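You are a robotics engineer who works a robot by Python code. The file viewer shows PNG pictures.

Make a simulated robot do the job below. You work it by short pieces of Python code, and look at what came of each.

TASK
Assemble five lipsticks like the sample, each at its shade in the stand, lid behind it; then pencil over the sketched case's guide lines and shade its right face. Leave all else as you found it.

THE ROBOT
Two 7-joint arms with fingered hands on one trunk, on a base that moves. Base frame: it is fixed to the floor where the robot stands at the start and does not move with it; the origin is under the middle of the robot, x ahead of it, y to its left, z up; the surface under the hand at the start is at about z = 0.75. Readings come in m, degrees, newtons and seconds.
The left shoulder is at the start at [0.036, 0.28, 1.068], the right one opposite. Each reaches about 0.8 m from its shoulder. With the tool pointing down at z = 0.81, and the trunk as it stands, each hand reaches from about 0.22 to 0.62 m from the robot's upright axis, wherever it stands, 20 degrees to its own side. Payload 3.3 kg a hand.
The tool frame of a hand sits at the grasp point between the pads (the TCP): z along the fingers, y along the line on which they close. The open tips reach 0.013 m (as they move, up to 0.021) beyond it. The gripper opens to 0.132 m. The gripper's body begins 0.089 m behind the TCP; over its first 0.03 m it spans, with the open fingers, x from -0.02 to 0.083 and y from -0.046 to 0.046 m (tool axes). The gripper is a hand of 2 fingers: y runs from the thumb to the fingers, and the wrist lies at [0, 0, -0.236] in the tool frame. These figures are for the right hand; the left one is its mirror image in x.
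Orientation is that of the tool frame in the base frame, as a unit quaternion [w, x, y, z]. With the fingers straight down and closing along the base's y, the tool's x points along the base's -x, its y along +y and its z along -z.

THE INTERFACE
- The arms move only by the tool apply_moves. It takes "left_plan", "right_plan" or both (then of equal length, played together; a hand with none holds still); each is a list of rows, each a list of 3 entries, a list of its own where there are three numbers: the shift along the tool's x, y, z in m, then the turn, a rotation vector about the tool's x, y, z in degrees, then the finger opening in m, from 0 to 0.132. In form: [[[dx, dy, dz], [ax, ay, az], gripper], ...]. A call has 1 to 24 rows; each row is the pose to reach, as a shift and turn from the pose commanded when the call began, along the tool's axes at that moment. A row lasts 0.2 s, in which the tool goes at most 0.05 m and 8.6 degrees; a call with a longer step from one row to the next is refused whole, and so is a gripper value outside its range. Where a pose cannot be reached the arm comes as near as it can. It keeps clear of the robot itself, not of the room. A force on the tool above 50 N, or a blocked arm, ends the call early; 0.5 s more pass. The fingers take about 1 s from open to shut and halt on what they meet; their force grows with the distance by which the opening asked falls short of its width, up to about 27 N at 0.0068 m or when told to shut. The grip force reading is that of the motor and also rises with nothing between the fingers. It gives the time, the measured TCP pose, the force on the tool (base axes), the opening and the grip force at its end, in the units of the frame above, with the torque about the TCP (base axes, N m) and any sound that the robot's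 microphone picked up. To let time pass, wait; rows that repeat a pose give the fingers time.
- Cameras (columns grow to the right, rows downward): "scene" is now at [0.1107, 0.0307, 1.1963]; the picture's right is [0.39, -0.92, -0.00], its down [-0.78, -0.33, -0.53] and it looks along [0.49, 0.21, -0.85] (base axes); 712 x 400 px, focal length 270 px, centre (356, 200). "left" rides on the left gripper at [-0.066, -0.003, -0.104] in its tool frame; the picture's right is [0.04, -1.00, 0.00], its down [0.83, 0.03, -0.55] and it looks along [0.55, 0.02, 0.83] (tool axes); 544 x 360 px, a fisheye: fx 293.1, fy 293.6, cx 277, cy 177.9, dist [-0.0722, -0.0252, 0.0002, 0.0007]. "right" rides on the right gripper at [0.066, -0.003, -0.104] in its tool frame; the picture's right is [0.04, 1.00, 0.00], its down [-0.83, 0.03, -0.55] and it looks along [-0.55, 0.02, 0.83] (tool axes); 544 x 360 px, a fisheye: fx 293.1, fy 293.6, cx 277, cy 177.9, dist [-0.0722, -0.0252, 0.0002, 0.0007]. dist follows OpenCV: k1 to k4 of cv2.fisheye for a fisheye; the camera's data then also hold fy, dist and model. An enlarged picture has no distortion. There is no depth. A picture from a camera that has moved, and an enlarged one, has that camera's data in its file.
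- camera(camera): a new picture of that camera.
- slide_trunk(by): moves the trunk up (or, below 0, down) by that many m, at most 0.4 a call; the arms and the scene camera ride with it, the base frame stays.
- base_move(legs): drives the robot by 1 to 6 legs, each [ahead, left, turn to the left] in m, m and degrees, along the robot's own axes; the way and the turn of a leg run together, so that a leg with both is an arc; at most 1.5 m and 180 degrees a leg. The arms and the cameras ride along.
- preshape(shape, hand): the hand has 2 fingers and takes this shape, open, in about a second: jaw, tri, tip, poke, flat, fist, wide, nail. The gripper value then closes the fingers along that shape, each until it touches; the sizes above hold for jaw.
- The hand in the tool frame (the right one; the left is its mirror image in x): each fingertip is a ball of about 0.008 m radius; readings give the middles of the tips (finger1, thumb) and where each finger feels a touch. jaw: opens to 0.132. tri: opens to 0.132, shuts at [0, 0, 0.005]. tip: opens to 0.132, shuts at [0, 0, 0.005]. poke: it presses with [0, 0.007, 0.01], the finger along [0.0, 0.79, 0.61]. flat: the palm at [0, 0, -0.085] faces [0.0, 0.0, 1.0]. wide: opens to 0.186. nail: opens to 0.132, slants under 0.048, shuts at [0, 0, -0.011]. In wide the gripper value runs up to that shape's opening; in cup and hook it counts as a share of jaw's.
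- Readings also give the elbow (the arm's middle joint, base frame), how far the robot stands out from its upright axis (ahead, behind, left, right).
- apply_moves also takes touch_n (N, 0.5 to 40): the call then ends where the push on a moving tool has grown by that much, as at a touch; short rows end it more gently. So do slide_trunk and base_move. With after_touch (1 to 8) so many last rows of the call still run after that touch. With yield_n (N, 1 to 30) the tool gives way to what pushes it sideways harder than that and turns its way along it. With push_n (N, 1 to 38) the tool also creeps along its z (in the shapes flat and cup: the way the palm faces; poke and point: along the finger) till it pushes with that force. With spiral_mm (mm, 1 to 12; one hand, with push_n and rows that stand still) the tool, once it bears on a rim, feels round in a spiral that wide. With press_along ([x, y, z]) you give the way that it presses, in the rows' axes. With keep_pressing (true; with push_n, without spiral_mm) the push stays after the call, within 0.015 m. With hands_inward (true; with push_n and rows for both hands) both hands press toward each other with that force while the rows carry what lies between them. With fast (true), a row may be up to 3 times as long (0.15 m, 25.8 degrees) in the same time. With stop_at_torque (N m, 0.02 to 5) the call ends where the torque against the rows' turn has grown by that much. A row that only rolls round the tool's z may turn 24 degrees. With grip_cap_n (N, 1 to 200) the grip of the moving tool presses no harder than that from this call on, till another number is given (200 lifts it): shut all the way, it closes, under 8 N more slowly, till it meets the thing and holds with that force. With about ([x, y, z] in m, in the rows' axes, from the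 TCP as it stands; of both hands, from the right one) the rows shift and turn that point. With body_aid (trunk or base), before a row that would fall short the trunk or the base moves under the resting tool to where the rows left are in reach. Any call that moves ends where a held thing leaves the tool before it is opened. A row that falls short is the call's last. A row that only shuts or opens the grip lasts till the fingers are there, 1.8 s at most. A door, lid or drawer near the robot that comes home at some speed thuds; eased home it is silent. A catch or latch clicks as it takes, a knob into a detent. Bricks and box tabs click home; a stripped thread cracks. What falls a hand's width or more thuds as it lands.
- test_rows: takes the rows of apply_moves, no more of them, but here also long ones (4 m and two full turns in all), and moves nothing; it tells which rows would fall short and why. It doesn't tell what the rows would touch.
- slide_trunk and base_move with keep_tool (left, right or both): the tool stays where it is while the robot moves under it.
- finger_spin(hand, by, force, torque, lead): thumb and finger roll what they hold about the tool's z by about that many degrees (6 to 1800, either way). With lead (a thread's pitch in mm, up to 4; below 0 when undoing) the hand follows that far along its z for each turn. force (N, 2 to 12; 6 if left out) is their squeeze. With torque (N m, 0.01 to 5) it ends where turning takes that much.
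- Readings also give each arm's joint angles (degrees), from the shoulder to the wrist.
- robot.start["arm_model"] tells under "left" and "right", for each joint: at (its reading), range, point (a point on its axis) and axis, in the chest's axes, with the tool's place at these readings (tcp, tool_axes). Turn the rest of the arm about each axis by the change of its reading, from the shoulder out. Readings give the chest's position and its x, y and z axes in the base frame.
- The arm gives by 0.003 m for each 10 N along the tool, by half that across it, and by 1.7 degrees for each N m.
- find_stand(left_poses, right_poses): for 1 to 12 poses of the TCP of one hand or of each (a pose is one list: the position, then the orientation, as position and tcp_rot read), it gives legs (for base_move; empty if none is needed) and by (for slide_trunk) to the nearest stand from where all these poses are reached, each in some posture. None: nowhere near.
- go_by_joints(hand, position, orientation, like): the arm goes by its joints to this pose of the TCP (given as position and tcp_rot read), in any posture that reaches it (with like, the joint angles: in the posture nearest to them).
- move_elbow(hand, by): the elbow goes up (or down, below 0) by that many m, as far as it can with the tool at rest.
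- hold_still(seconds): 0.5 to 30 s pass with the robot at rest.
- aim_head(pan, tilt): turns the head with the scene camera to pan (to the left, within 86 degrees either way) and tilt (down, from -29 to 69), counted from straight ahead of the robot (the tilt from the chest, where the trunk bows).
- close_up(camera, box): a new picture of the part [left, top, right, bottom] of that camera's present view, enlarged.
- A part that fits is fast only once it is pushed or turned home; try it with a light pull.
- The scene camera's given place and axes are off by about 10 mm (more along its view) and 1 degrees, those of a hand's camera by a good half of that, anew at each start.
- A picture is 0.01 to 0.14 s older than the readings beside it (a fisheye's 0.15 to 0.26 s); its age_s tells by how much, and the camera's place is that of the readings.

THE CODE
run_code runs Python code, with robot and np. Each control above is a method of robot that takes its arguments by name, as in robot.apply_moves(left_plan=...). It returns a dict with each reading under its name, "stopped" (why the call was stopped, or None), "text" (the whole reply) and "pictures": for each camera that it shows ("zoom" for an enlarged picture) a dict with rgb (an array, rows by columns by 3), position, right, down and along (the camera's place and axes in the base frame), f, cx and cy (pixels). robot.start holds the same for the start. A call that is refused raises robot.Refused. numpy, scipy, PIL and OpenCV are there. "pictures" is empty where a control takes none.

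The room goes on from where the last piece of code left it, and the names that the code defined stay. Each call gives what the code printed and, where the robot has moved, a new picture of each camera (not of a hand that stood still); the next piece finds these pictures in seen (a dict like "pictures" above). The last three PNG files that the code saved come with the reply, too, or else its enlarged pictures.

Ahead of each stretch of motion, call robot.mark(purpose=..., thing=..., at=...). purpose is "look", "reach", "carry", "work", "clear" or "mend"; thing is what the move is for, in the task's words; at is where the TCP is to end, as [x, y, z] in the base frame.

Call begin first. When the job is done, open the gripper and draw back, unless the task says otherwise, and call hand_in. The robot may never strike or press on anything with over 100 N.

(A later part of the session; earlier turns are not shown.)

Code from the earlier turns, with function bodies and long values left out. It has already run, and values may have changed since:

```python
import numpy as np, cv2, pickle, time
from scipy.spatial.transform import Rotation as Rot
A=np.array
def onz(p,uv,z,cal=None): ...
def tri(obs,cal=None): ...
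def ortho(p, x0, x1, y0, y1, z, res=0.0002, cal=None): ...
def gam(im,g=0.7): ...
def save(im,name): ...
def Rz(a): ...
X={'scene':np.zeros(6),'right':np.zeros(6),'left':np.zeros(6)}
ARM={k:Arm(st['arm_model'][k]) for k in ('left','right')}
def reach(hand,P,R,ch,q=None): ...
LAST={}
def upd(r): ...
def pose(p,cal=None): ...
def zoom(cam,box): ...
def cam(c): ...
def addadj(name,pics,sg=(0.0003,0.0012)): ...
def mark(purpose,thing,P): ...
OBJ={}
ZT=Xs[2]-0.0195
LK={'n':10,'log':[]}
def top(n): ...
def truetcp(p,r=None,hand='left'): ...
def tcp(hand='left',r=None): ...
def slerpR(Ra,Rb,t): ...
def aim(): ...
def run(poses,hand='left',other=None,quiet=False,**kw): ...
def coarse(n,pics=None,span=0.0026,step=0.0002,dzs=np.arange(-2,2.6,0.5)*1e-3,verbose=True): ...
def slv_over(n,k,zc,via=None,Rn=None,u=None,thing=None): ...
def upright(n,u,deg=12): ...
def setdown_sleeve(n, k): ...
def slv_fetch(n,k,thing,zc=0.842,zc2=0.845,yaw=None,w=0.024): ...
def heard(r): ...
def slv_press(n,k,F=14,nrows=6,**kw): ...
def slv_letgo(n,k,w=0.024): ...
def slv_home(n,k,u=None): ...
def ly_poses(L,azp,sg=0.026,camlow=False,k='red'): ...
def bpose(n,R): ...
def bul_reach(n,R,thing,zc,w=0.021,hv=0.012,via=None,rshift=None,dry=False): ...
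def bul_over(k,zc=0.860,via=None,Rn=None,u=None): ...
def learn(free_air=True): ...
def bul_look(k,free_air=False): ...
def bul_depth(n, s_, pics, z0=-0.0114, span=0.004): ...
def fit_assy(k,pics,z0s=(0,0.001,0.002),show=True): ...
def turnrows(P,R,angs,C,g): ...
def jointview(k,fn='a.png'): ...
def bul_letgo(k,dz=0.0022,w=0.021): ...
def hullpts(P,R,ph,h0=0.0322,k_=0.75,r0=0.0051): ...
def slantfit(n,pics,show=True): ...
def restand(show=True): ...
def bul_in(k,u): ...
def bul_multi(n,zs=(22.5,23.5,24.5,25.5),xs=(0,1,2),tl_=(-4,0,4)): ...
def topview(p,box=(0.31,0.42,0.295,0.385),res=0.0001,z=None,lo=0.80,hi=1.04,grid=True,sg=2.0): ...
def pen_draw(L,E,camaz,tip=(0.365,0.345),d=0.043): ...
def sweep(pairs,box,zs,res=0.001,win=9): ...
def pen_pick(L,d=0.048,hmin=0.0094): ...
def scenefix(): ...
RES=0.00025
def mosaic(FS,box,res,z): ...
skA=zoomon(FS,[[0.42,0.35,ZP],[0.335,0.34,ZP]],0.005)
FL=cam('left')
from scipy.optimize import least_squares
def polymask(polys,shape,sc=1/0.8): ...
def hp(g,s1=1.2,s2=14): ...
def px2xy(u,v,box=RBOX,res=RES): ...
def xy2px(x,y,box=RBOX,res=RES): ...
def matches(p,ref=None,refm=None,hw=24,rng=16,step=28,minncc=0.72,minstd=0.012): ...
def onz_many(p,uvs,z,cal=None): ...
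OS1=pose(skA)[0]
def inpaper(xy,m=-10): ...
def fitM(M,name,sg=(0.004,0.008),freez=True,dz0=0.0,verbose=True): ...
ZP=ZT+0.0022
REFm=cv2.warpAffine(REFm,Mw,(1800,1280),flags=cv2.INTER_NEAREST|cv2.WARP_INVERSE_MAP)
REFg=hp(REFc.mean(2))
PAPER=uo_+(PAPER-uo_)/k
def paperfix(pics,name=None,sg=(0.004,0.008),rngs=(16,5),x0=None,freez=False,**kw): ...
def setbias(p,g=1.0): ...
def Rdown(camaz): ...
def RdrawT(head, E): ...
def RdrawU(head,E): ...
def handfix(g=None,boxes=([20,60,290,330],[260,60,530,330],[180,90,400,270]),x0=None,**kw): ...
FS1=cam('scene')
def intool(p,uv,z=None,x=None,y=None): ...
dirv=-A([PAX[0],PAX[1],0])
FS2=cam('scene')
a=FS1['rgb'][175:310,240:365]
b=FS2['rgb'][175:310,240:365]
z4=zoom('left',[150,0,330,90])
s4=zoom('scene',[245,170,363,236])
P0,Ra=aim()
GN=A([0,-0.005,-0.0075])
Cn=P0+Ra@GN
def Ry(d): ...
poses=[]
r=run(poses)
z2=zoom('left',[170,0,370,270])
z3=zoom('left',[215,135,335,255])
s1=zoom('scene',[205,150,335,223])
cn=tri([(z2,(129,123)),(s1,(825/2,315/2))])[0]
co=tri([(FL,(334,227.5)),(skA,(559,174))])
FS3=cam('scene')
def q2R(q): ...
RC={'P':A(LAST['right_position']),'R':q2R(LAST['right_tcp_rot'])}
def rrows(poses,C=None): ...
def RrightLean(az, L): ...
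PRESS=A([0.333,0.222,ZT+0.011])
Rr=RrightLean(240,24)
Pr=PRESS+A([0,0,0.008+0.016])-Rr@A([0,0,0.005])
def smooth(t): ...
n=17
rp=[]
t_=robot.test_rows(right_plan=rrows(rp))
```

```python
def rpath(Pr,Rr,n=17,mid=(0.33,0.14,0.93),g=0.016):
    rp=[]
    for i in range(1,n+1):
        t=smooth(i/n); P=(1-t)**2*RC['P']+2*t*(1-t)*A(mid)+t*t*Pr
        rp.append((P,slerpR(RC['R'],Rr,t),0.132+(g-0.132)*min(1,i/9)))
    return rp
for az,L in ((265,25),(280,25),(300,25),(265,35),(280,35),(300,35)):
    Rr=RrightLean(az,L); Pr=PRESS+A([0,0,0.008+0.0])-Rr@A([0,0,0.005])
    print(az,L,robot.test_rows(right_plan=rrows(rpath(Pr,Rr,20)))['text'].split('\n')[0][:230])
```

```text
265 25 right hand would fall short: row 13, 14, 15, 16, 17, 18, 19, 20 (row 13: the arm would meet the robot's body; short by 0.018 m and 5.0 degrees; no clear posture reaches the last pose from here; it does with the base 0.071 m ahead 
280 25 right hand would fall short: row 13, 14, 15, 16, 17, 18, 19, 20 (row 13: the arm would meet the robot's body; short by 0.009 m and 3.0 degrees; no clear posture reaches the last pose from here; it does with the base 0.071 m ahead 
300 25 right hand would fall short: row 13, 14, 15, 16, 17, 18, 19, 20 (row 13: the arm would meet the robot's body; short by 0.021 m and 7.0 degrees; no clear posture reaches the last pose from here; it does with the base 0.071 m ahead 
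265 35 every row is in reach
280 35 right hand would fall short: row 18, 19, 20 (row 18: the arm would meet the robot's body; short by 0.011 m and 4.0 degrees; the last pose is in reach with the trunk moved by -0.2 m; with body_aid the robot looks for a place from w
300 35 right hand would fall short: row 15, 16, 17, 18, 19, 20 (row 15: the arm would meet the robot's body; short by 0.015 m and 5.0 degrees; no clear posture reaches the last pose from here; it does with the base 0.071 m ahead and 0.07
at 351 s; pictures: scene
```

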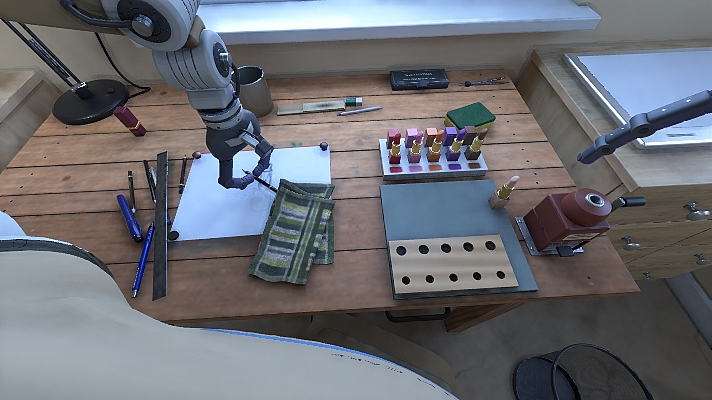

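```python
print(ARM.keys())
chn=(A(LAST['chest position']),A(LAST['chest axes']).T)
for az,L in ((250,45),(265,45),(280,45),(265,52),(280,52)):
    Rr=RrightLean(az,L)@np.diag([-1,-1,1.]); Pr=PRESS+A([0,0,0.008+0.0])-Rr@A([0,0,0.005])
    print(az,L,np.degrees(Rot.from_matrix(RC['R'].T@Rr).magnitude()).round(0),robot.test_rows(right_plan=rrows(rpath(Pr,Rr,20)))['text'].split('\n')[0][:200])
    q,e,J=reach('right',Pr,Rr,chn,np.radians(LAST['right_joint angles'])); print('   ',np.degrees(q).round(0),round(e,4),J[3].round(2),J[5].round(2))
print({k:np.round(top(k),3) for k in OBJ if 'sam' in k.lower()} , list(OBJ))
```

```text
dict_keys(['left', 'right'])
250 45 102.0 every row is in reach
    [ 55. -10. -61.  89. -69. -37. 158.] 0.0 [ 0.19 -0.15  0.89] [0.27 0.06 0.94]
265 45 89.0 every row is in reach
    [ 68.  -9. -70.  78. -63. -13. 149.] 0.0 [ 0.22 -0.16  0.94] [0.32 0.05 0.94]
280 45 77.0 every row is in reach
    [ 79. -14. -81.  61. -61.  12. 137.] 0.0 [ 0.23 -0.14  0.99] [0.36 0.05 0.94]
265 52 92.0 every row is in reach
    [ 62.  -5. -68.  81. -58. -11. 143.] 0.0 [ 0.2  -0.18  0.92] [0.32 0.03 0.92]
280 52 81.0 every row is in reach
    [ 75. -11. -79.  62. -58.  15. 133.] 0.0 [ 0.23 -0.16  0.97] [0.37 0.03 0.92]
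{} ['stand', 'case_pink', 'case_brown', 'case_orange', 'case_red', 'case_purple', 'lid_red', 'lid_brown', 'lid_purple', 'lid_orange', 'slv0', 'slv1', 'slv2', 'slvfar', 'slvly', 'rack', 'bul_red', 'bul_pink', 'bul_purple', 'bul_brown', 'bul_orange', 'case_s', 'slv_s', 'bul_s', 'lid_pink']
at 351 s; pictures: scene
```

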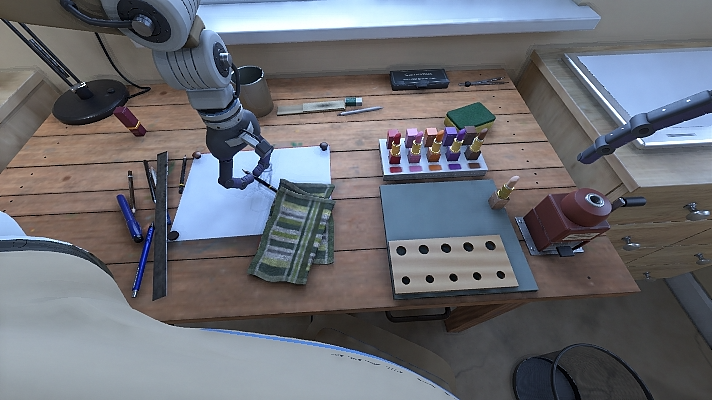

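```python
import dis,io
b=io.StringIO(); dis.dis(run,file=b); L_=b.getvalue().split('\n')
i=[k for k,l_ in enumerate(L_) if 'other' in l_]; print('\n'.join(L_[i[0]-2:i[-1]+22]))
st=dict(robot.start['pictures']['scene']); st['cam']='scene'
print('sharpener top',tri([(st,(590,248.5)),(FS3,(595,200))]), 'crank',tri([(st,(650,263)),(FS3,(643,201))]))
print('sample top',top('bul_s'))
```

```text
STORE_FAST               8 (a)

   5            LOAD_FAST                2 (other)
                POP_JUMP_IF_NONE        10 (to L3)
                LOAD_FAST                5 (i)
                LOAD_CONST               2 (0)
                COMPARE_OP              88 (bool(==))
                POP_JUMP_IF_FALSE        4 (to L3)
                LOAD_FAST_LOAD_FAST     40 (other, a)
                LOAD_CONST               5 ('right_plan')
                STORE_SUBSCR

   6    L3:     LOAD_GLOBAL              7 (upd + NULL)
                LOAD_GLOBAL              8 (robot)
                LOAD_ATTR               10 (apply_moves)
                PUSH_NULL
                LOAD_CONST              26 (())
                BUILD_MAP                0
                LOAD_FAST                8 (a)
                DICT_MERGE               1
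                LOAD_DEREF               4 (kw)
                DICT_MERGE               1
                CALL_FUNCTION_EX         1
                CALL                     1
                STORE_FAST_LOAD_FAST   150 (r, ch)
                LOAD_CONST               6 (-1)
                BINARY_SUBSCR
                LOAD_CONST               7 (2)
                BINARY_SUBSCR
                LOAD_GLOBAL             12 (GRIP)
sharpener top (array([ 0.3495, -0.1925,  0.8624]), [0.14, 0.14]) crank (array([ 0.3605, -0.2673,  0.8561]), [0.48, 0.48])
sample top [ 0.3975 -0.1033  0.8425]
at 351 s; pictures: none, as the robot has not moved
```

```python
Rr=RrightLean(280,48)@np.diag([-1,-1,1.]); Pr=PRESS+A([0,0,0.008])-Rr@A([0,0,0.005]); Prh=Pr+A([0,-0.01,0.028])
rp=rpath(Prh,Rr,18,mid=(0.33,0.12,0.93),g=0.018)
print(robot.test_rows(right_plan=rrows(rp))['text'].split('\n')[0][:200])
P0,Ra=aim(); Cn=P0+Ra@GN; back=A([-0.0103,-0.0305,0])
lp=[]
for i in range(1,19):
    t=smooth(min(1,i/11)); tz=smooth(np.clip((i-5)/8,0,1)); R=Ra@Ry(2*tz)
    lp.append((Cn+back*t+A([0,0,-0.016*tz])-R@GN,R,0.0))
mark('mend','cloth',lp[-1][0])
r=run(lp,other=rrows(rp)); RC['P'],RC['R']=rp[-1][0].copy(),rp[-1][1].copy()
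print({k:v for k,v in r.items() if k.startswith('right')})
z2=zoom('left',[170,0,370,270]); z2['adj']=LK['ap']
save(gam(z2['rgb'],0.7),'z.png')
```

```text
every row is in reach
t 355.3 P [0.3918 0.3279 0.7554] F [-0.1, -1.0, -0.2] mean None w 0.0004 gf 4.8 touch 2 | stopped: None ["right joints allow a turn about the tool's z of: [40.0, -210.0]"]
{'right_position': [0.3344, 0.2064, 0.8008], 'right_tcp_rot': [-0.31, 0.588, 0.7, 0.263], 'right_contact_force': [-0.2, 0.1, 0.2], 'right_ft_torque': [0.01, 0.0, 0.02], 'right_gripper_width': 0.0178, 'right_gripper_force': 0.1, 'right_shape': 'jaw', 'right_fingertips': [[0.0005, 0.017, 0.0052], [-0.0001, -0.0186, 0.0047]], 'right_joint angles': [87.3, -7.3, -89.0, 73.5, -49.5, 19.2, 149.1], 'right_elbow': [0.2394, -0.1802, 1.0214], "right joints allow a turn about the tool's z of": [40.0, -210.0]}
at 355 s; pictures: scene, right, left, z.png
```

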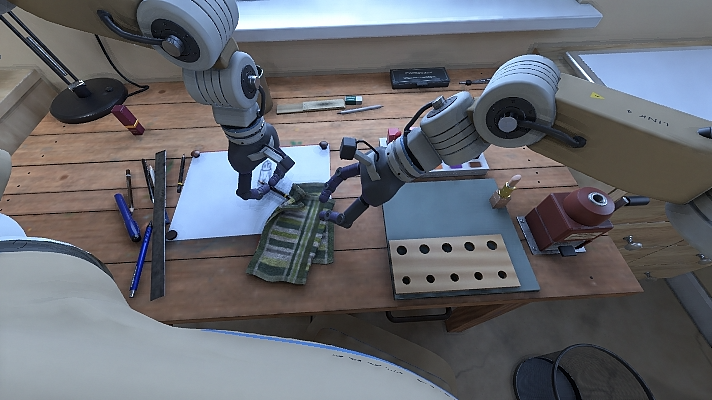

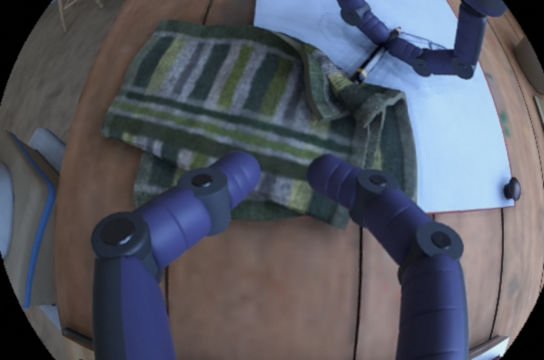

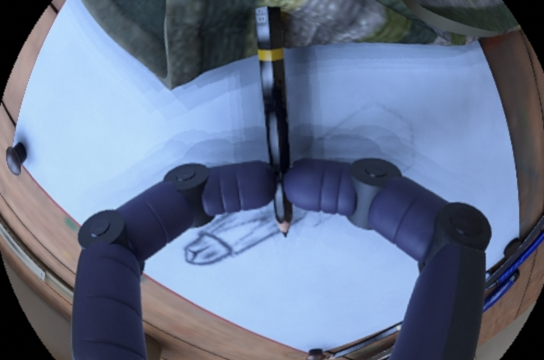

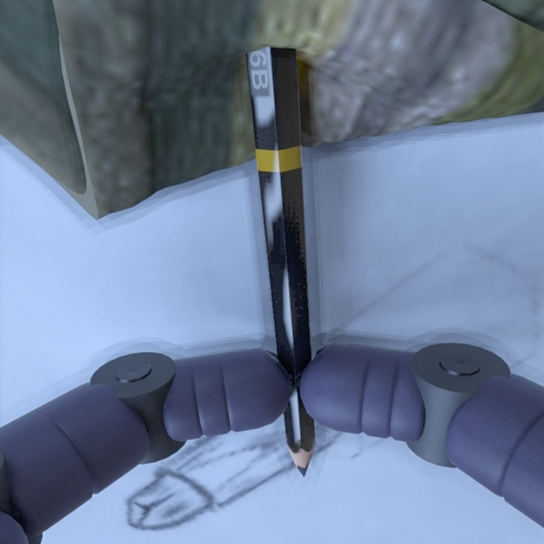

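```python
zr=zoom('right',[300,10,440,140]); z5=zoom('left',[205,0,335,75])
save(np.hstack([gam(zr['rgb'],0.55),gam(z5['rgb'],0.55)]),'z.png')
s1=zoom('scene',[225,160,345,228]); save(cv2.resize(gam(s1['rgb'],0.6),None,fx=2,fy=2,interpolation=cv2.INTER_CUBIC),'s1.png')
zr2=zoom('right',[95,0,440,240]); save(cv2.resize(gam(zr2['rgb'],0.6),None,fx=2,fy=2,interpolation=cv2.INTER_CUBIC),'zr2.png')
print({k:v for k,v in LAST.items() if k.startswith('left')}); print(X.get('right'))
```

```text
{'left_position': [0.3926, 0.3305, 0.7552], 'left_tcp_rot': [-0.005, 0.855, 0.518, 0.013], 'left_contact_force': [-0.1, -1.0, -0.2], 'left_ft_torque': [-0.02, 0.01, 0.02], 'left_gripper_width': 0.0004, 'left_gripper_force': 4.8, 'left_shape': 'nail', 'left_fingertips': [[0.0002, 0.0037, -0.0106], [-0.0001, -0.0142, -0.0122]], 'left_joint angles': [119.5, 47.0, -122.6, 126.8, -70.4, 4.0, 154.0], 'left_elbow': [0.3487, 0.5074, 1.1289], "left joints allow a turn about the tool's z of": [320.0, -20.0], 'left_mean force': [-0.09, 0.12, -0.06], 'left_touch': [[0.0003, -0.0014, -0.0082], [0.0002, -0.0087, -0.0076]]}
[-0.0033 -0.004   0.0133  0.005   0.0014 -0.0009]
at 355 s; pictures: z.png, s1.png, zr2.png
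```

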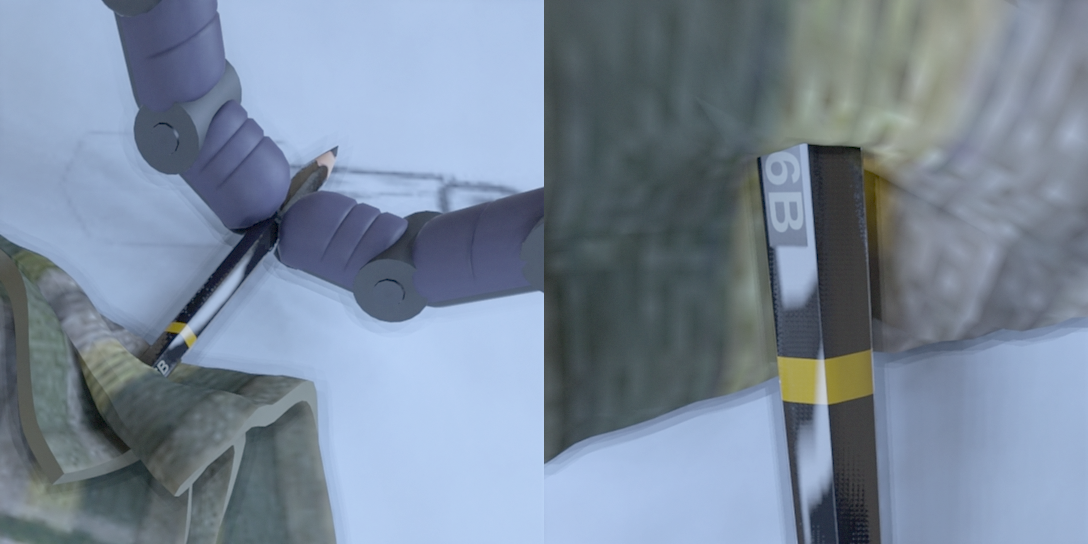

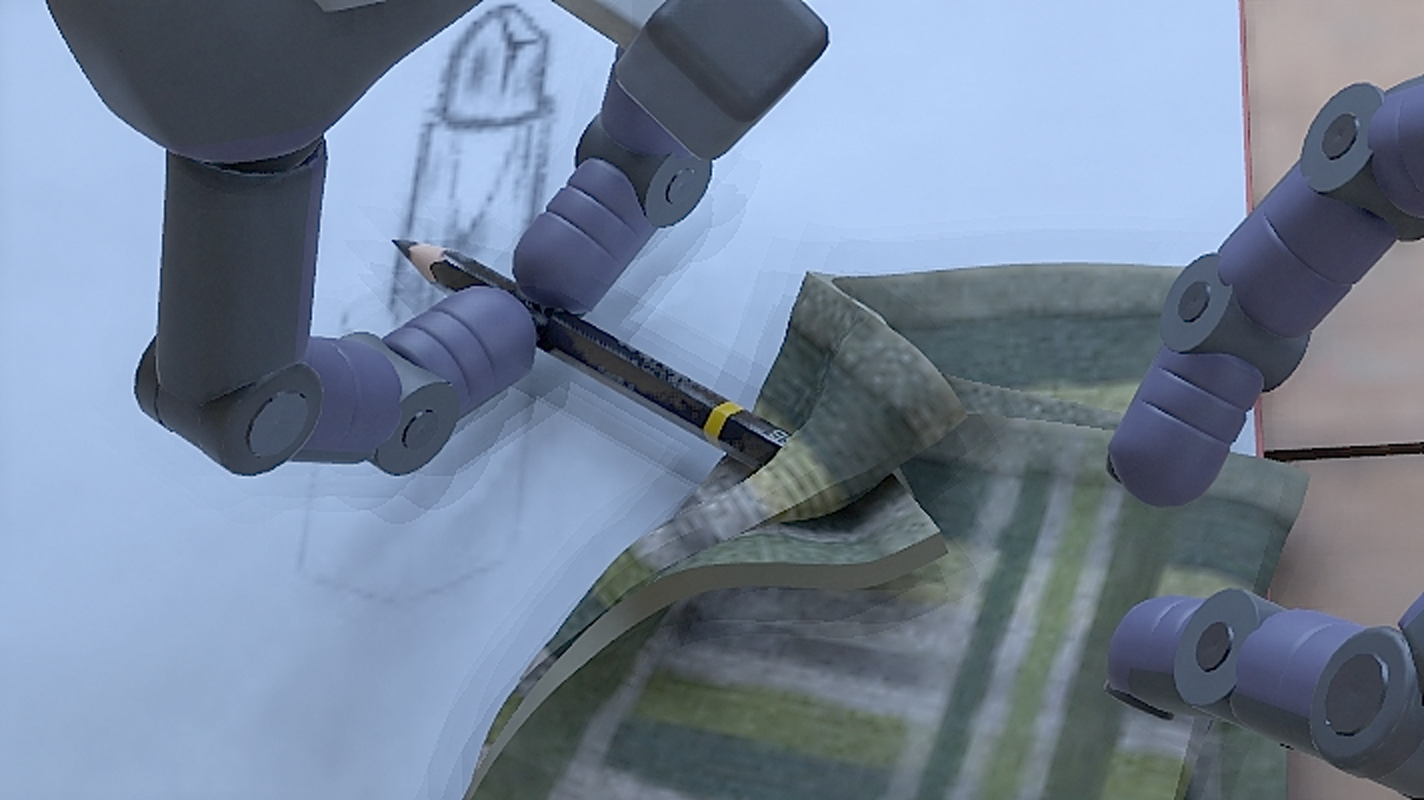

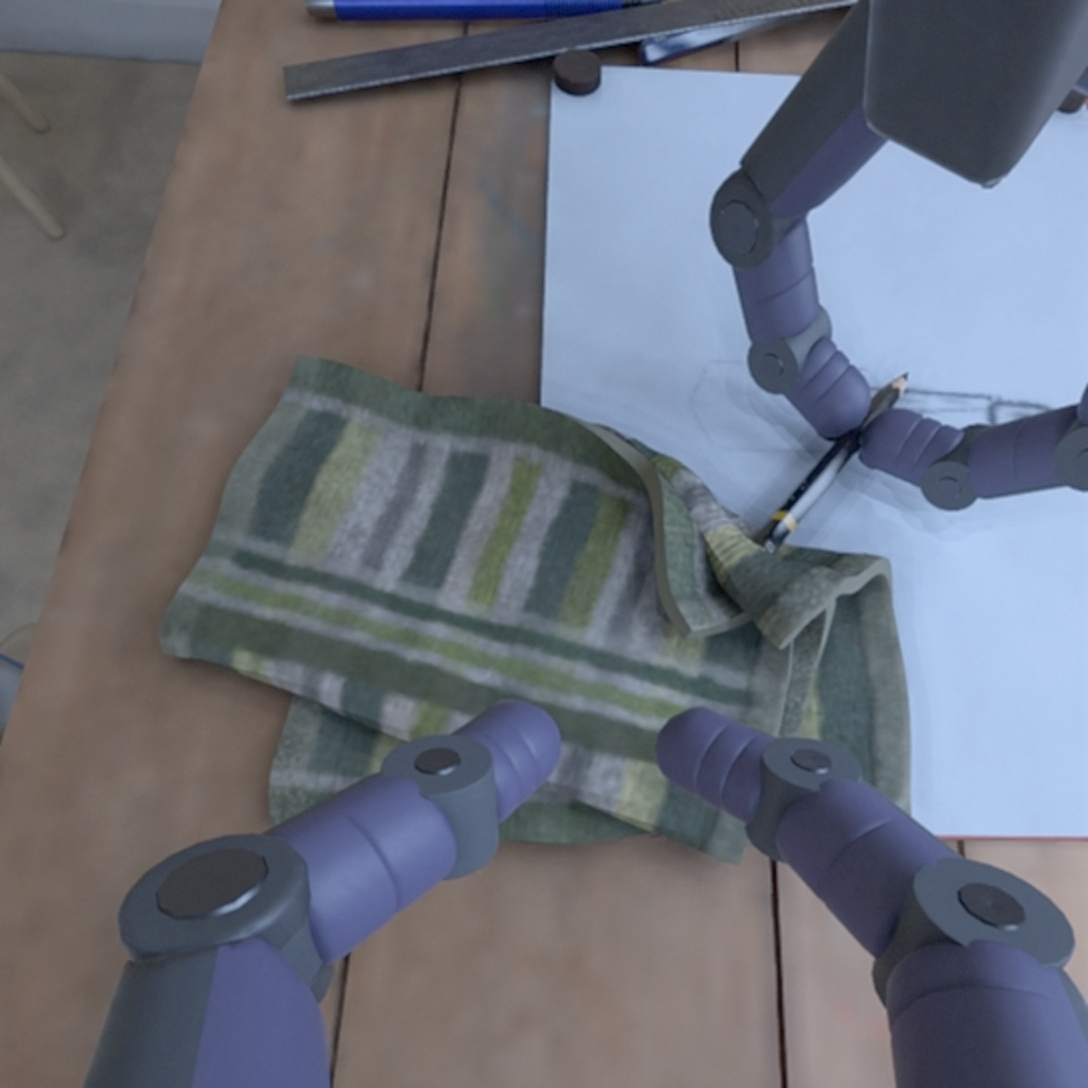

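```python
s1['adj']=LK['as']
print('tip',tri([(z2,(304,476)),(s1,(393/2,240/2))]),'band',tri([(z2,(278,160)),(s1,(723/2,420/2))]))
print('tip right/scene',tri([(zr,(337,146)),(s1,(393/2,240/2))]))
sc=zoom('scene',[200,160,420,300]); sc['adj']=LK['as']
box=(0.16,0.44,0.10,0.38); res=0.0004
a=ortho(sc,*box,ZT+0.006,res); FS1['adj']=LK['as']; b=ortho(FS1,*box,ZT+0.006,res)
def grid(im,box,res,st=0.02):
    im=gam(im,0.7).copy()
    for x in np.arange(np.ceil(box[0]/st)*st,box[1],st):
        v=int(round((box[1]-x)/res)); cv2.line(im,(0,v),(im.shape[1],v),(255,255,0),1); cv2.putText(im,'%d'%round(x*1000),(2,v-2),0,0.4,(255,0,0),1)
    for y in np.arange(np.ceil(box[2]/st)*st,box[3],st):
        u=int(round((box[3]-y)/res)); cv2.line(im,(u,0),(u,im.shape[0]),(255,255,0),1); cv2.putText(im,'%d'%round(y*1000),(u+1,12),0,0.4,(255,0,0),1)
    return im
save(np.hstack([grid(b,box,res),grid(a,box,res)]),'cl.png')
for pt in ((0.27,0.205),(0.25,0.185),(0.255,0.21),(0.235,0.19)):
    Pq=A([pt[0],pt[1],ZT+0.008+0.008])-Rr@A([0,0,0.005])
    print(pt,robot.test_rows(right_plan=rrows([(RC['P']+(Pq-RC['P'])*t,Rr,0.018) for t in (0.25,0.5,0.75,1)]))['text'].split('\n')[0][:250])
```

```text
tip (array([0.4042, 0.3616, 0.7562]), [0.19, 0.19]) band (array([0.3692, 0.2917, 0.7639]), [0.86, 0.86])
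tip right/scene (array([0.3963, 0.3554, 0.7675]), [0.29, 0.29])
(0.27, 0.205) every row is in reach
(0.25, 0.185) every row is in reach
(0.255, 0.21) every row is in reach
(0.235, 0.19) every row is in reach
at 355 s; pictures: scene, cl.png
```

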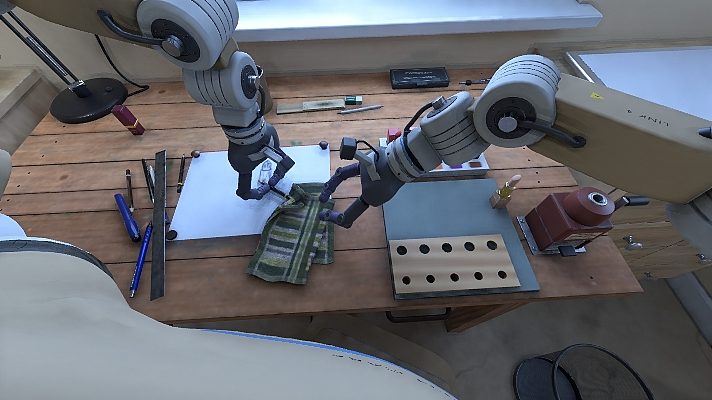

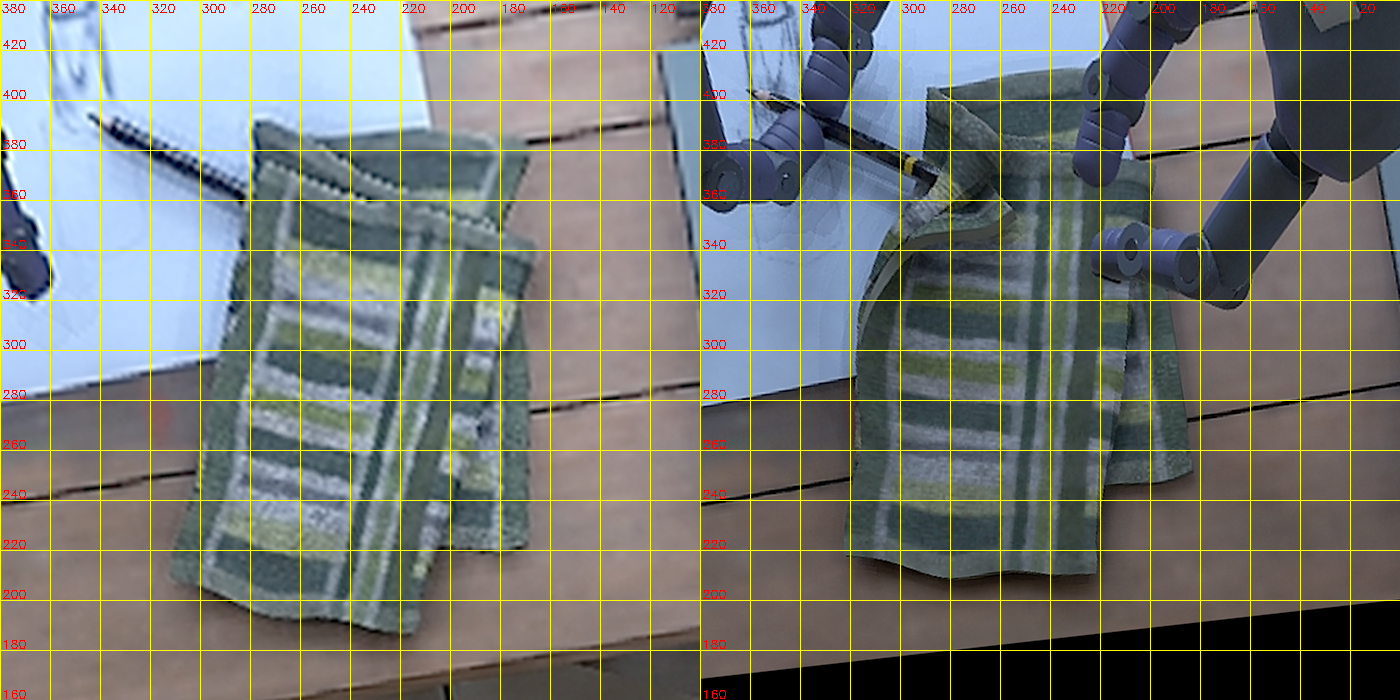

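```python
def rrun(poses,**kw):
    r=upd(robot.apply_moves(right_plan=rrows(poses),**kw))
    if kw or r['stopped']: RC['P'],RC['R']=A(r['right_position']),q2R(r['right_tcp_rot'])
    else: RC['P'],RC['R']=poses[-1][0].copy(),poses[-1][1].copy()
    print('t',r['time'],'R pos',r['right_position'],'F',r['right_contact_force'],r.get('right_mean force'),'elbow',r['right_elbow'],'stopped',r['stopped'],heard(r))
    return r
Rr2=Rz(np.radians(4))@Rr
Pq=A([0.277,0.233,ZT+0.010+0.008+0.004])-Rr2@A([0,0,0.005]); Pa=RC['P'].copy(); Ra_=RC['R'].copy()
rp=[(Pa+(Pq-Pa)*A([smooth(t),smooth(t),smooth(t)**1.6]),slerpR(Ra_,Rr2,smooth(t)),0.018) for t in np.linspace(0,1,7)[1:]]
mark('mend','cloth',Pq+A([-0.023,-0.019,-0.006]))
r=rrun(rp)
Pa=RC['P'].copy(); dv=A([-0.023,-0.019,0])
rp=[(Pa,Rr2,0.018)]*4+[(Pa+dv*smooth(t),Rz(np.radians(-8.5*smooth(t)))@Rr2,0.018) for t in np.linspace(0,1,9)[1:]]
r=rrun(rp,push_n=3.0,press_along=list(Rr2.T@A([0,0,-1.])),keep_pressing=True)
print([l_ for l_ in r['text'].split('\n') if not l_.startswith(('left','right'))])
sc=zoom('scene',[200,160,420,300]); sc['adj']=LK['as']
save(np.hstack([grid(b,box,res),grid(ortho(sc,*box,ZT+0.006,res),box,res)]),'cl.png')
z2=zoom('left',[170,0,370,270]); save(gam(z2['rgb'],0.7),'z.png')
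```

```text
t 357.0 R pos [0.2801, 0.2267, 0.7758] F [0.0, -0.4, 0.4] None elbow [0.2341, -0.1739, 0.9952] stopped None []
t 359.7 R pos [0.2572, 0.2087, 0.7654] F [1.0, 1.2, 4.4] None elbow [0.2229, -0.2133, 0.9706] stopped None []
['time: 359.7', 'trunk travel left (down, up): [-0.342, 0.419]', 'robot x, y, heading: [-0.0123, 0.1171, -15.8]', 'stands out: [0.39, 0.292, 0.55, 0.331]', 'chest position: [0.0094, 0.1116, 1.0601]', 'chest axes: [[0.9587, -0.2716, -0.0841], [0.2725, 0.9622, -0.0015], [0.0813, -0.0215, 0.9965]]', 'head pan, tilt: [22.7, 57.5]']
at 360 s; pictures: scene, right, cl.png, z.png
```

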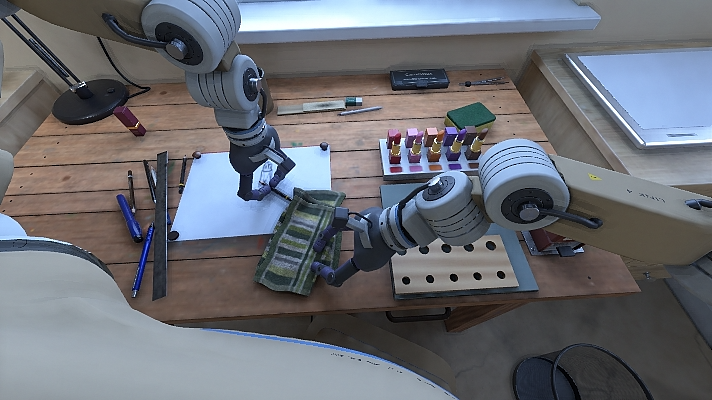

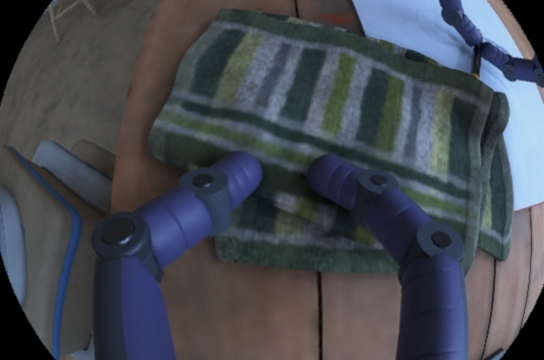

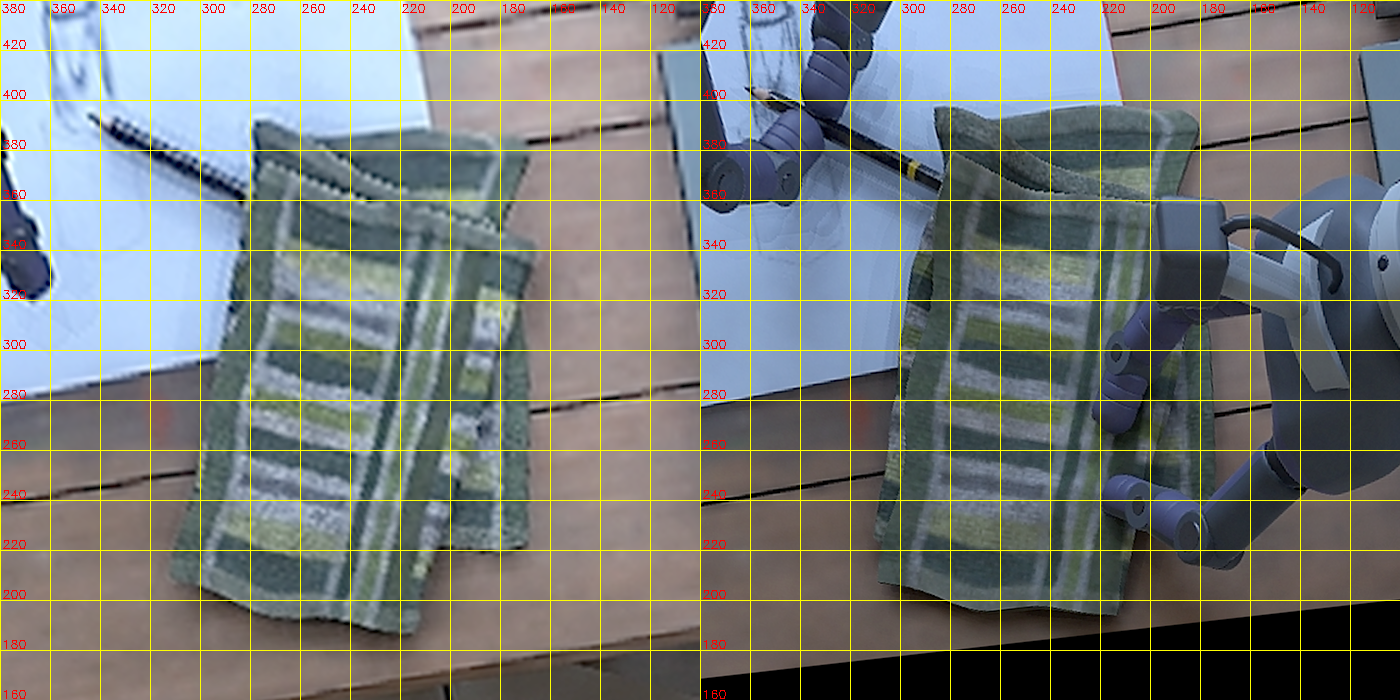

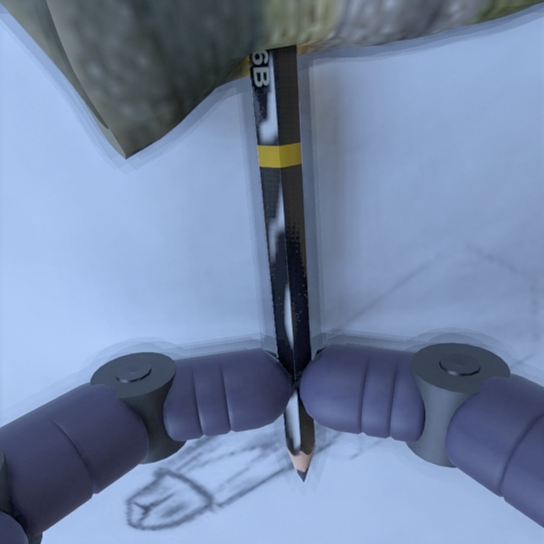

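```python
P0,Ra=aim(); Cn=P0+Ra@GN; Rv=Ra@Ry(-2)
lp=[]
for s_,z_,t_ in [(0.5,1.5,0.3),(2,3,0.7),(5,4,1),(9,4.5,1),(13,4.5,1),(17,4.5,1),(20,4.5,1),(22,4.5,1),(22,4.5,1),(22,4.5,1),(22,4.5,1)]:
    R=slerpR(Ra,Rv,t_); lp.append((Cn+dirv*s_/1000+A([0,0,z_/1000])-R@GN,R,0.0))
mark('mend','pencil',lp[-1][0])
r=run(lp)
print({k:v for k,v in r.items() if k.startswith('left') or 'force' in k})
z2=zoom('left',[170,0,370,270]); z2['adj']=LK['ap']; zr=zoom('right',[400,0,544,140])
save(np.hstack([gam(z2['rgb'],0.7),gam(zr['rgb'],0.6)]),'z.png')
s1=zoom('scene',[215,155,345,228]); save(cv2.resize(gam(s1['rgb'],0.6),None,fx=2,fy=2,interpolation=cv2.INTER_CUBIC),'s1.png')
```

```text
t 362.2 P [0.4019 0.3472 0.7599] F [0.2, -0.7, -0.6] mean [0.07, -0.2, 0.11] w 0.0004 gf 4.9 touch 2 | stopped: None []
{'left_position': [0.4039, 0.3498, 0.7609], 'left_tcp_rot': [0.005, 0.856, 0.517, -0.002], 'left_contact_force': [0.2, -0.7, -0.6], 'left_mean force': [0.07, -0.2, 0.11], 'left_ft_torque': [-0.02, 0.03, 0.0], 'left_gripper_width': 0.0004, 'left_gripper_force': 4.9, 'left_shape': 'nail', 'left_fingertips': [[0.0002, 0.0037, -0.0106], [-0.0001, -0.0142, -0.0122]], 'left_touch': [[0.0002, -0.0026, -0.0068], [0.0003, -0.0096, -0.0081]], 'left_joint angles': [120.1, 52.4, -123.4, 123.4, -70.6, 5.7, 145.6], 'left_elbow': [0.334, 0.5335, 1.1294], 'right_contact_force': [0.6, -0.5, 2.7], 'right_mean force': [0.55, 0.16, 2.55], 'right_gripper_force': 0.1, "left joints allow a turn about the tool's z of": [320.0, -20.0]}
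at 362 s; pictures: scene, left, z.png, s1.png
```

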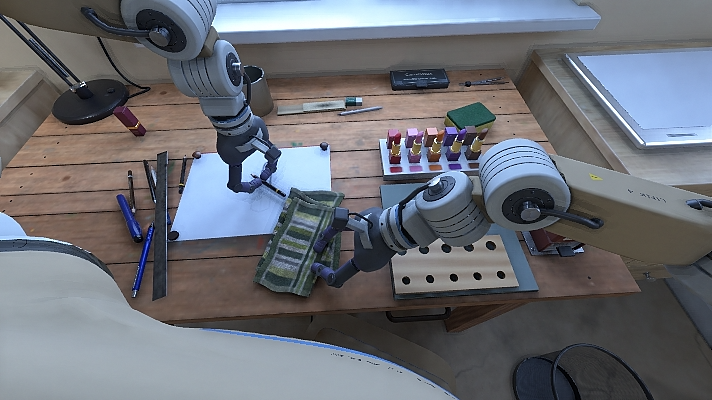

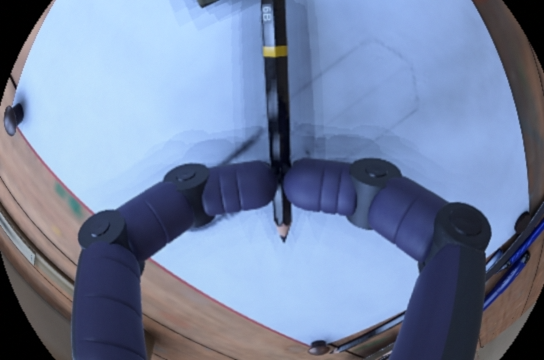

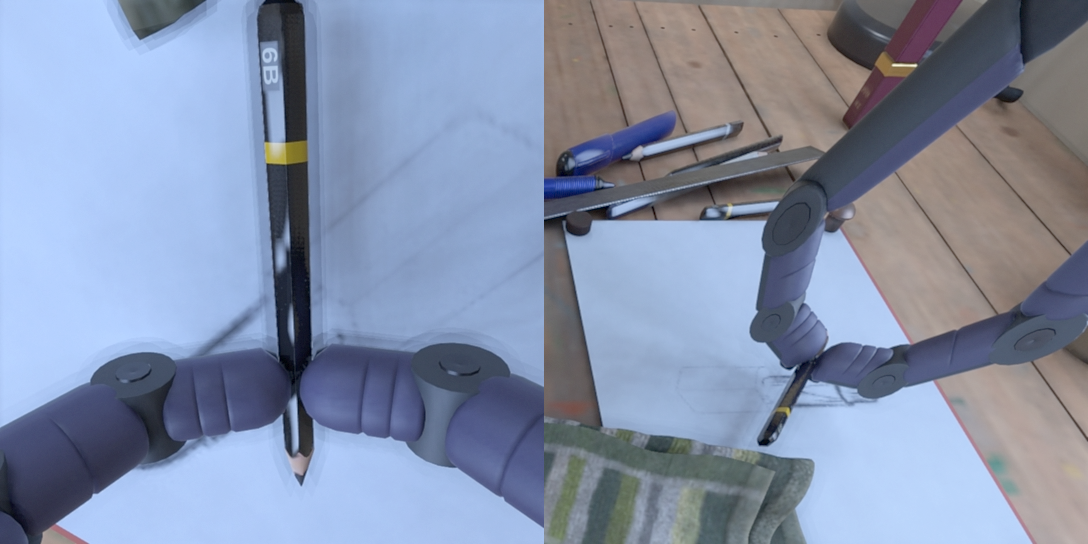

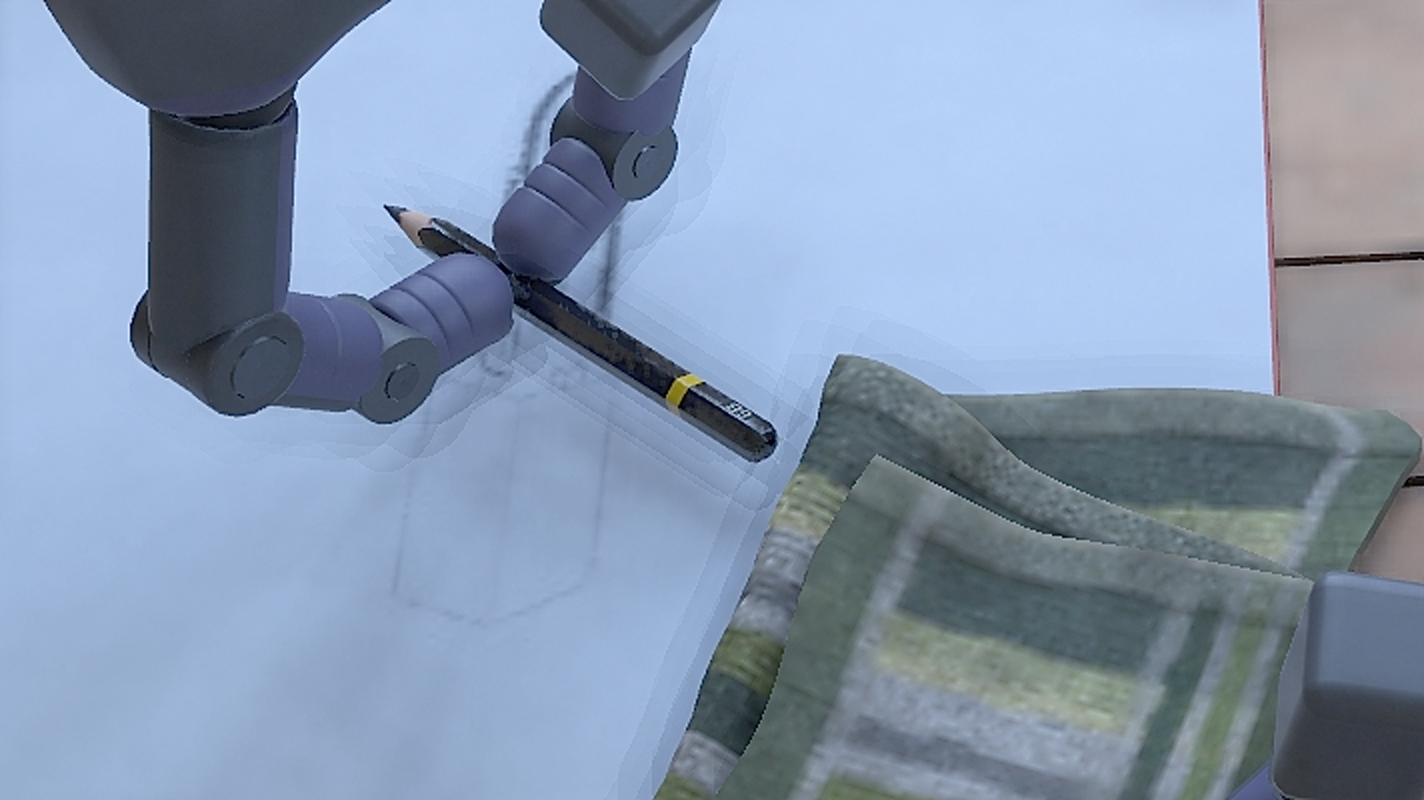

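```python
c_=None
FS4=cam('scene'); FS4['adj']=LK['as']
mark('look','desk lamp',tcp()[0])
r=upd(robot.aim_head(pan=55,tilt=30))
print(r['head pan, tilt'],r['right_contact_force'],r['right_position'])
FS5=cam('scene'); print(pose(FS5)[0])
save(cv2.resize(gam(FS5['rgb'],0.8),None,fx=2,fy=2,interpolation=cv2.INTER_CUBIC),'fs.png')
```

```text
[54.9, 30.0] [0.5, -0.3, 2.9] [0.2571, 0.2077, 0.7668]
[0.0974 0.1742 1.2354]
at 364 s; pictures: scene, fs.png
```

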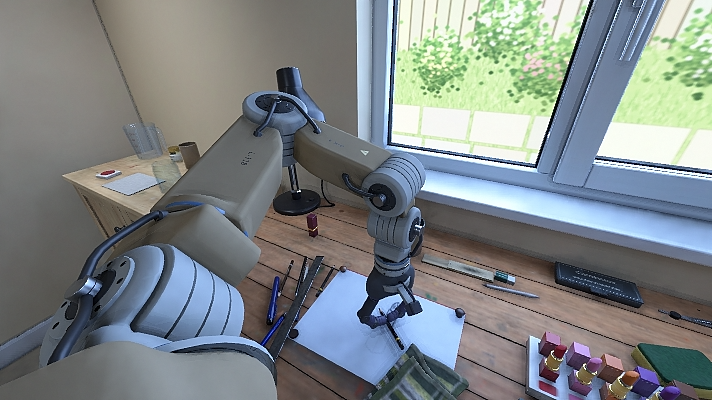

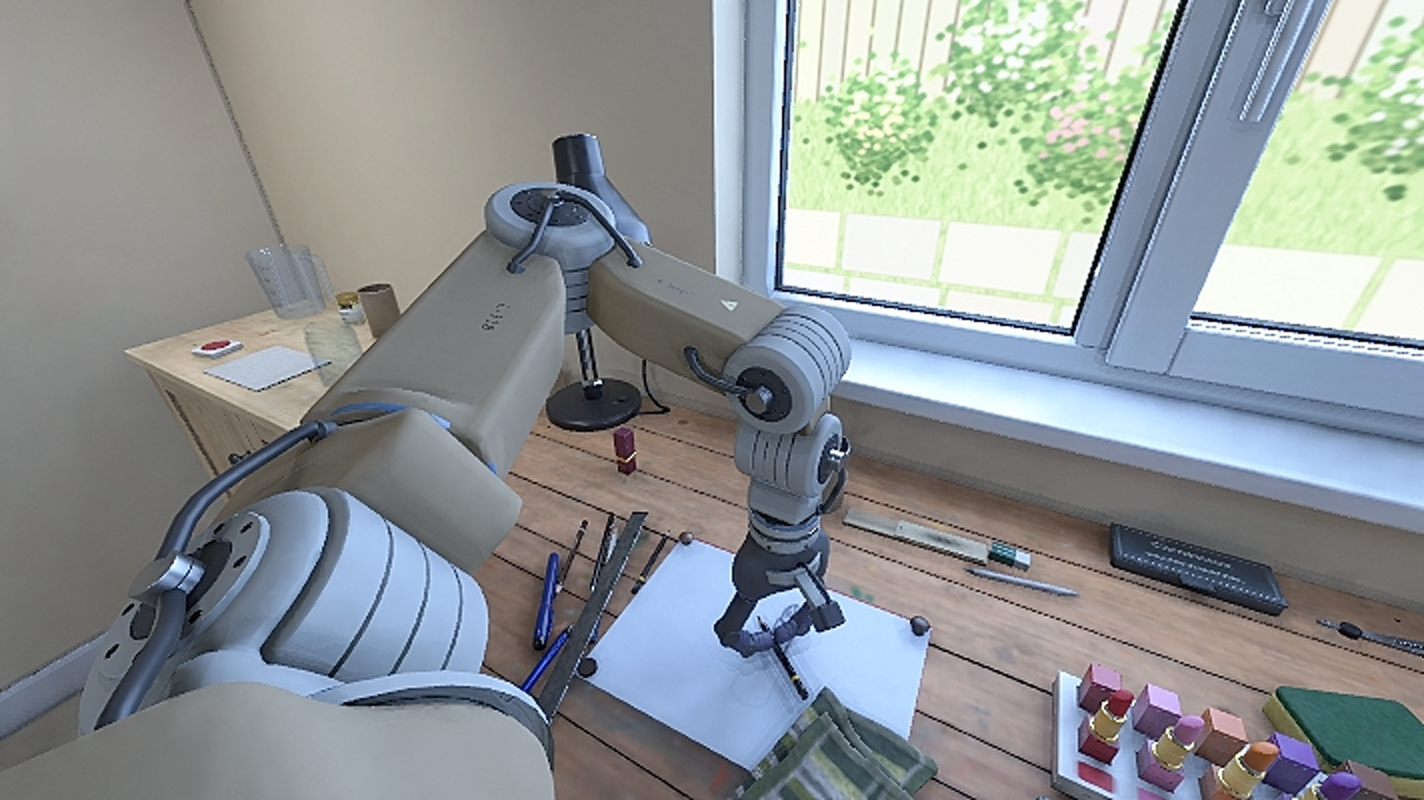

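```python
REFm2=REFm.copy()
for a_,b_ in ((0,1),(1,2)): cv2.line(REFm2,tuple(PAPER[a_].astype(int)),tuple(PAPER[b_].astype(int)),0,30)
PC=A([0.40,0.35]); PP=np.zeros(3)   # paper pose: shift and turn about PC
def p2m(xy,pp=None):
    pp=PP if pp is None else pp; c,s_=np.cos(pp[2]),np.sin(pp[2]); return (A(xy)-PC)@A([[c,s_],[-s_,c]])+PC+pp[:2]
def m2p(xy,pp=None):
    pp=PP if pp is None else pp; c,s_=np.cos(pp[2]),np.sin(pp[2]); return (A(xy)-PC-pp[:2])@A([[c,-s_],[s_,c]])+PC
def fitM(M,name,sg=(0.004,0.008),freez=False,verbose=True,freep=False):
    global PP
    pics=[]
    for m in M:
        if not any(m[0] is p for p in pics): pics.append(m[0])
    rays=[]
    for p,uv,xy,W,c in M:
        o,R=pose(p); d=onz(p,uv,ZP)-o; rays.append(R.T@d/np.linalg.norm(d))
    rays=A(rays); XY=A([m[2] for m in M]); WW=A([m[3] for m in M]); idx=[A([i for i,m in enumerate(M) if m[0] is p],int) for p in pics]
    dd=A([inpaper(m[2]) for m in M]); onp=dd>-26; z=np.where(onp,ZP,ZT); Q0=OS1[:2]+(XY-OS1[:2])*((z-OS1[2])/(ZP-OS1[2]))[:,None]
    def raw(a):
        X[name]=a[:6]; P=np.zeros((len(M),2))
        for p,ii in zip(pics,idx):
            o,R=pose(p); d=rays[ii]@R.T; P[ii]=(o+d*((z[ii]-o[2])/d[:,2])[:,None])[:,:2]
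        Q=np.where(onp[:,None],p2m(Q0,a[6:9] if freep else PP),Q0); e=P-Q; return np.c_[-e[:,1],-e[:,0]]/RES
    def f(a):
        e=np.einsum('nij,nj->ni',WW,raw(a)).ravel(); return np.r_[np.sign(e)*np.sqrt(2*np.log1p(e*e/2)),a[:3]/sg[0],a[3:6]/sg[1],(a[6:9]-PP)/[0.005,0.005,0.02]]
    def f2(a): return np.r_[np.einsum('nij,nj->ni',WW,raw(a)).ravel(),a[:3]/sg[0],a[3:6]/sg[1],(a[6:9]-PP)/[0.005,0.005,0.02]]
    xs=[1e-3]*3+[3e-3]*3+[1e-3,1e-3,3e-3]
    s=least_squares(f2,np.r_[X[name],PP],x_scale=xs,loss='soft_l1'); s=least_squares(f,s.x,x_scale=xs); r=raw(s.x); e=np.einsum('nij,nj->ni',WW,r)
    if verbose: print(name,len(M),'on paper',onp.sum(),'adj mm',(s.x[:3]*1000).round(2),'deg',np.degrees(s.x[3:6]).round(2),'med',np.median(np.linalg.norm(e,axis=1)).round(2),'paper',(s.x[6:8]*1000).round(2),np.degrees(s.x[8]).round(2),'sketch px',np.median(r[dd>60],0).round(2) if (dd>60).any() else None)
    LK['pp']=s.x[6:9].copy(); return s.x,r
def matches2(p,rng):
    # table patches against the first map, paper patches against the map moved with the sheet
    c,s_=np.cos(PP[2]),np.sin(PP[2]); src=A([[0,0],[1000,0],[0,1000.]]); dst=A([xy2px(*p2m(px2xy(*q))) for q in src]); Mx=cv2.getAffineTransform(src.astype(np.float32),dst.astype(np.float32))
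    pm=np.zeros(REFm.shape,np.uint8); cv2.fillPoly(pm,[PAPER.astype(np.int32)],1); pm=cv2.dilate(pm,np.ones((41,41),np.uint8))
    wp=lambda im,fl=cv2.INTER_LINEAR: cv2.warpAffine(im,Mx,(1800,1280),flags=fl)
    pmw=wp(pm,cv2.INTER_NEAREST)>0
    ref=np.where(pmw,wp(REFg),REFg); rm=np.where(pmw,wp(REFm2,cv2.INTER_NEAREST),REFm2)&REFx
    out=[]
    for q,uv,xy,W,c in matches(p,ref,rm,rng=rng):
        out.append((q,uv,m2p(xy) if inpaper(m2p(xy))>-26 else xy,W,c))
    return out
REFx=np.ones_like(REFm)
def paperfix(pics,name=None,sg=(0.004,0.008),rngs=(14,5),x0=None,freep=False,keep=False):
    global PP
    if name is None:
        LK['n']+=1; name='ap%d'%LK['n']; addadj(name,pics,sg)
        if x0 is not None: X[name]=x0.copy()
    for i,rng in enumerate(rngs):
        M=sum([matches2(p,rng) for p in pics],[]); a,r=fitM(M,name,sg,freep=freep,verbose=(i==len(rngs)-1))
        if keep and freep: PP=LK['pp'].copy()
    LK['M']=M; LK['Me']=r; return name
PP=A([-0.0025,0.002,0.0])
sp=[zoom('scene',b_) for b_ in ([280,255,400,322],[360,262,480,329],[280,315,400,382],[360,320,480,387])]
ns=paperfix(sp,sg=(0.003,0.006),rngs=(24,10,4),freep=True,keep=True,x0=X[LK['as']]); LK['asp']=ns
c_=handfix(boxes=([20,30,290,330],[260,30,530,330],[160,10,420,250]),rngs=(16,5),freep=True)
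```

```text
ap108 162 on paper 57 adj mm [-0.86 -1.1  -0.79] deg [-0.1  -0.09 -0.04] med 0.33 paper [-2.78  1.04] -0.12 sketch px [-0.   -0.01]
ap109 115 on paper 104 adj mm [ 4.2   6.2  -1.11] deg [-0.05 -0.1   0.74] med 0.26 paper [-1.46 10.51] 0.72 sketch px [0.14 1.55]
true [0.4043 0.3574 0.7595] true-cmd [ 2.24  7.23 -1.47] true-read [ 0.4   7.6  -1.43]
at 364 s; pictures: 1745_zoom.png, 1746_zoom.png, 1747_zoom.png
```

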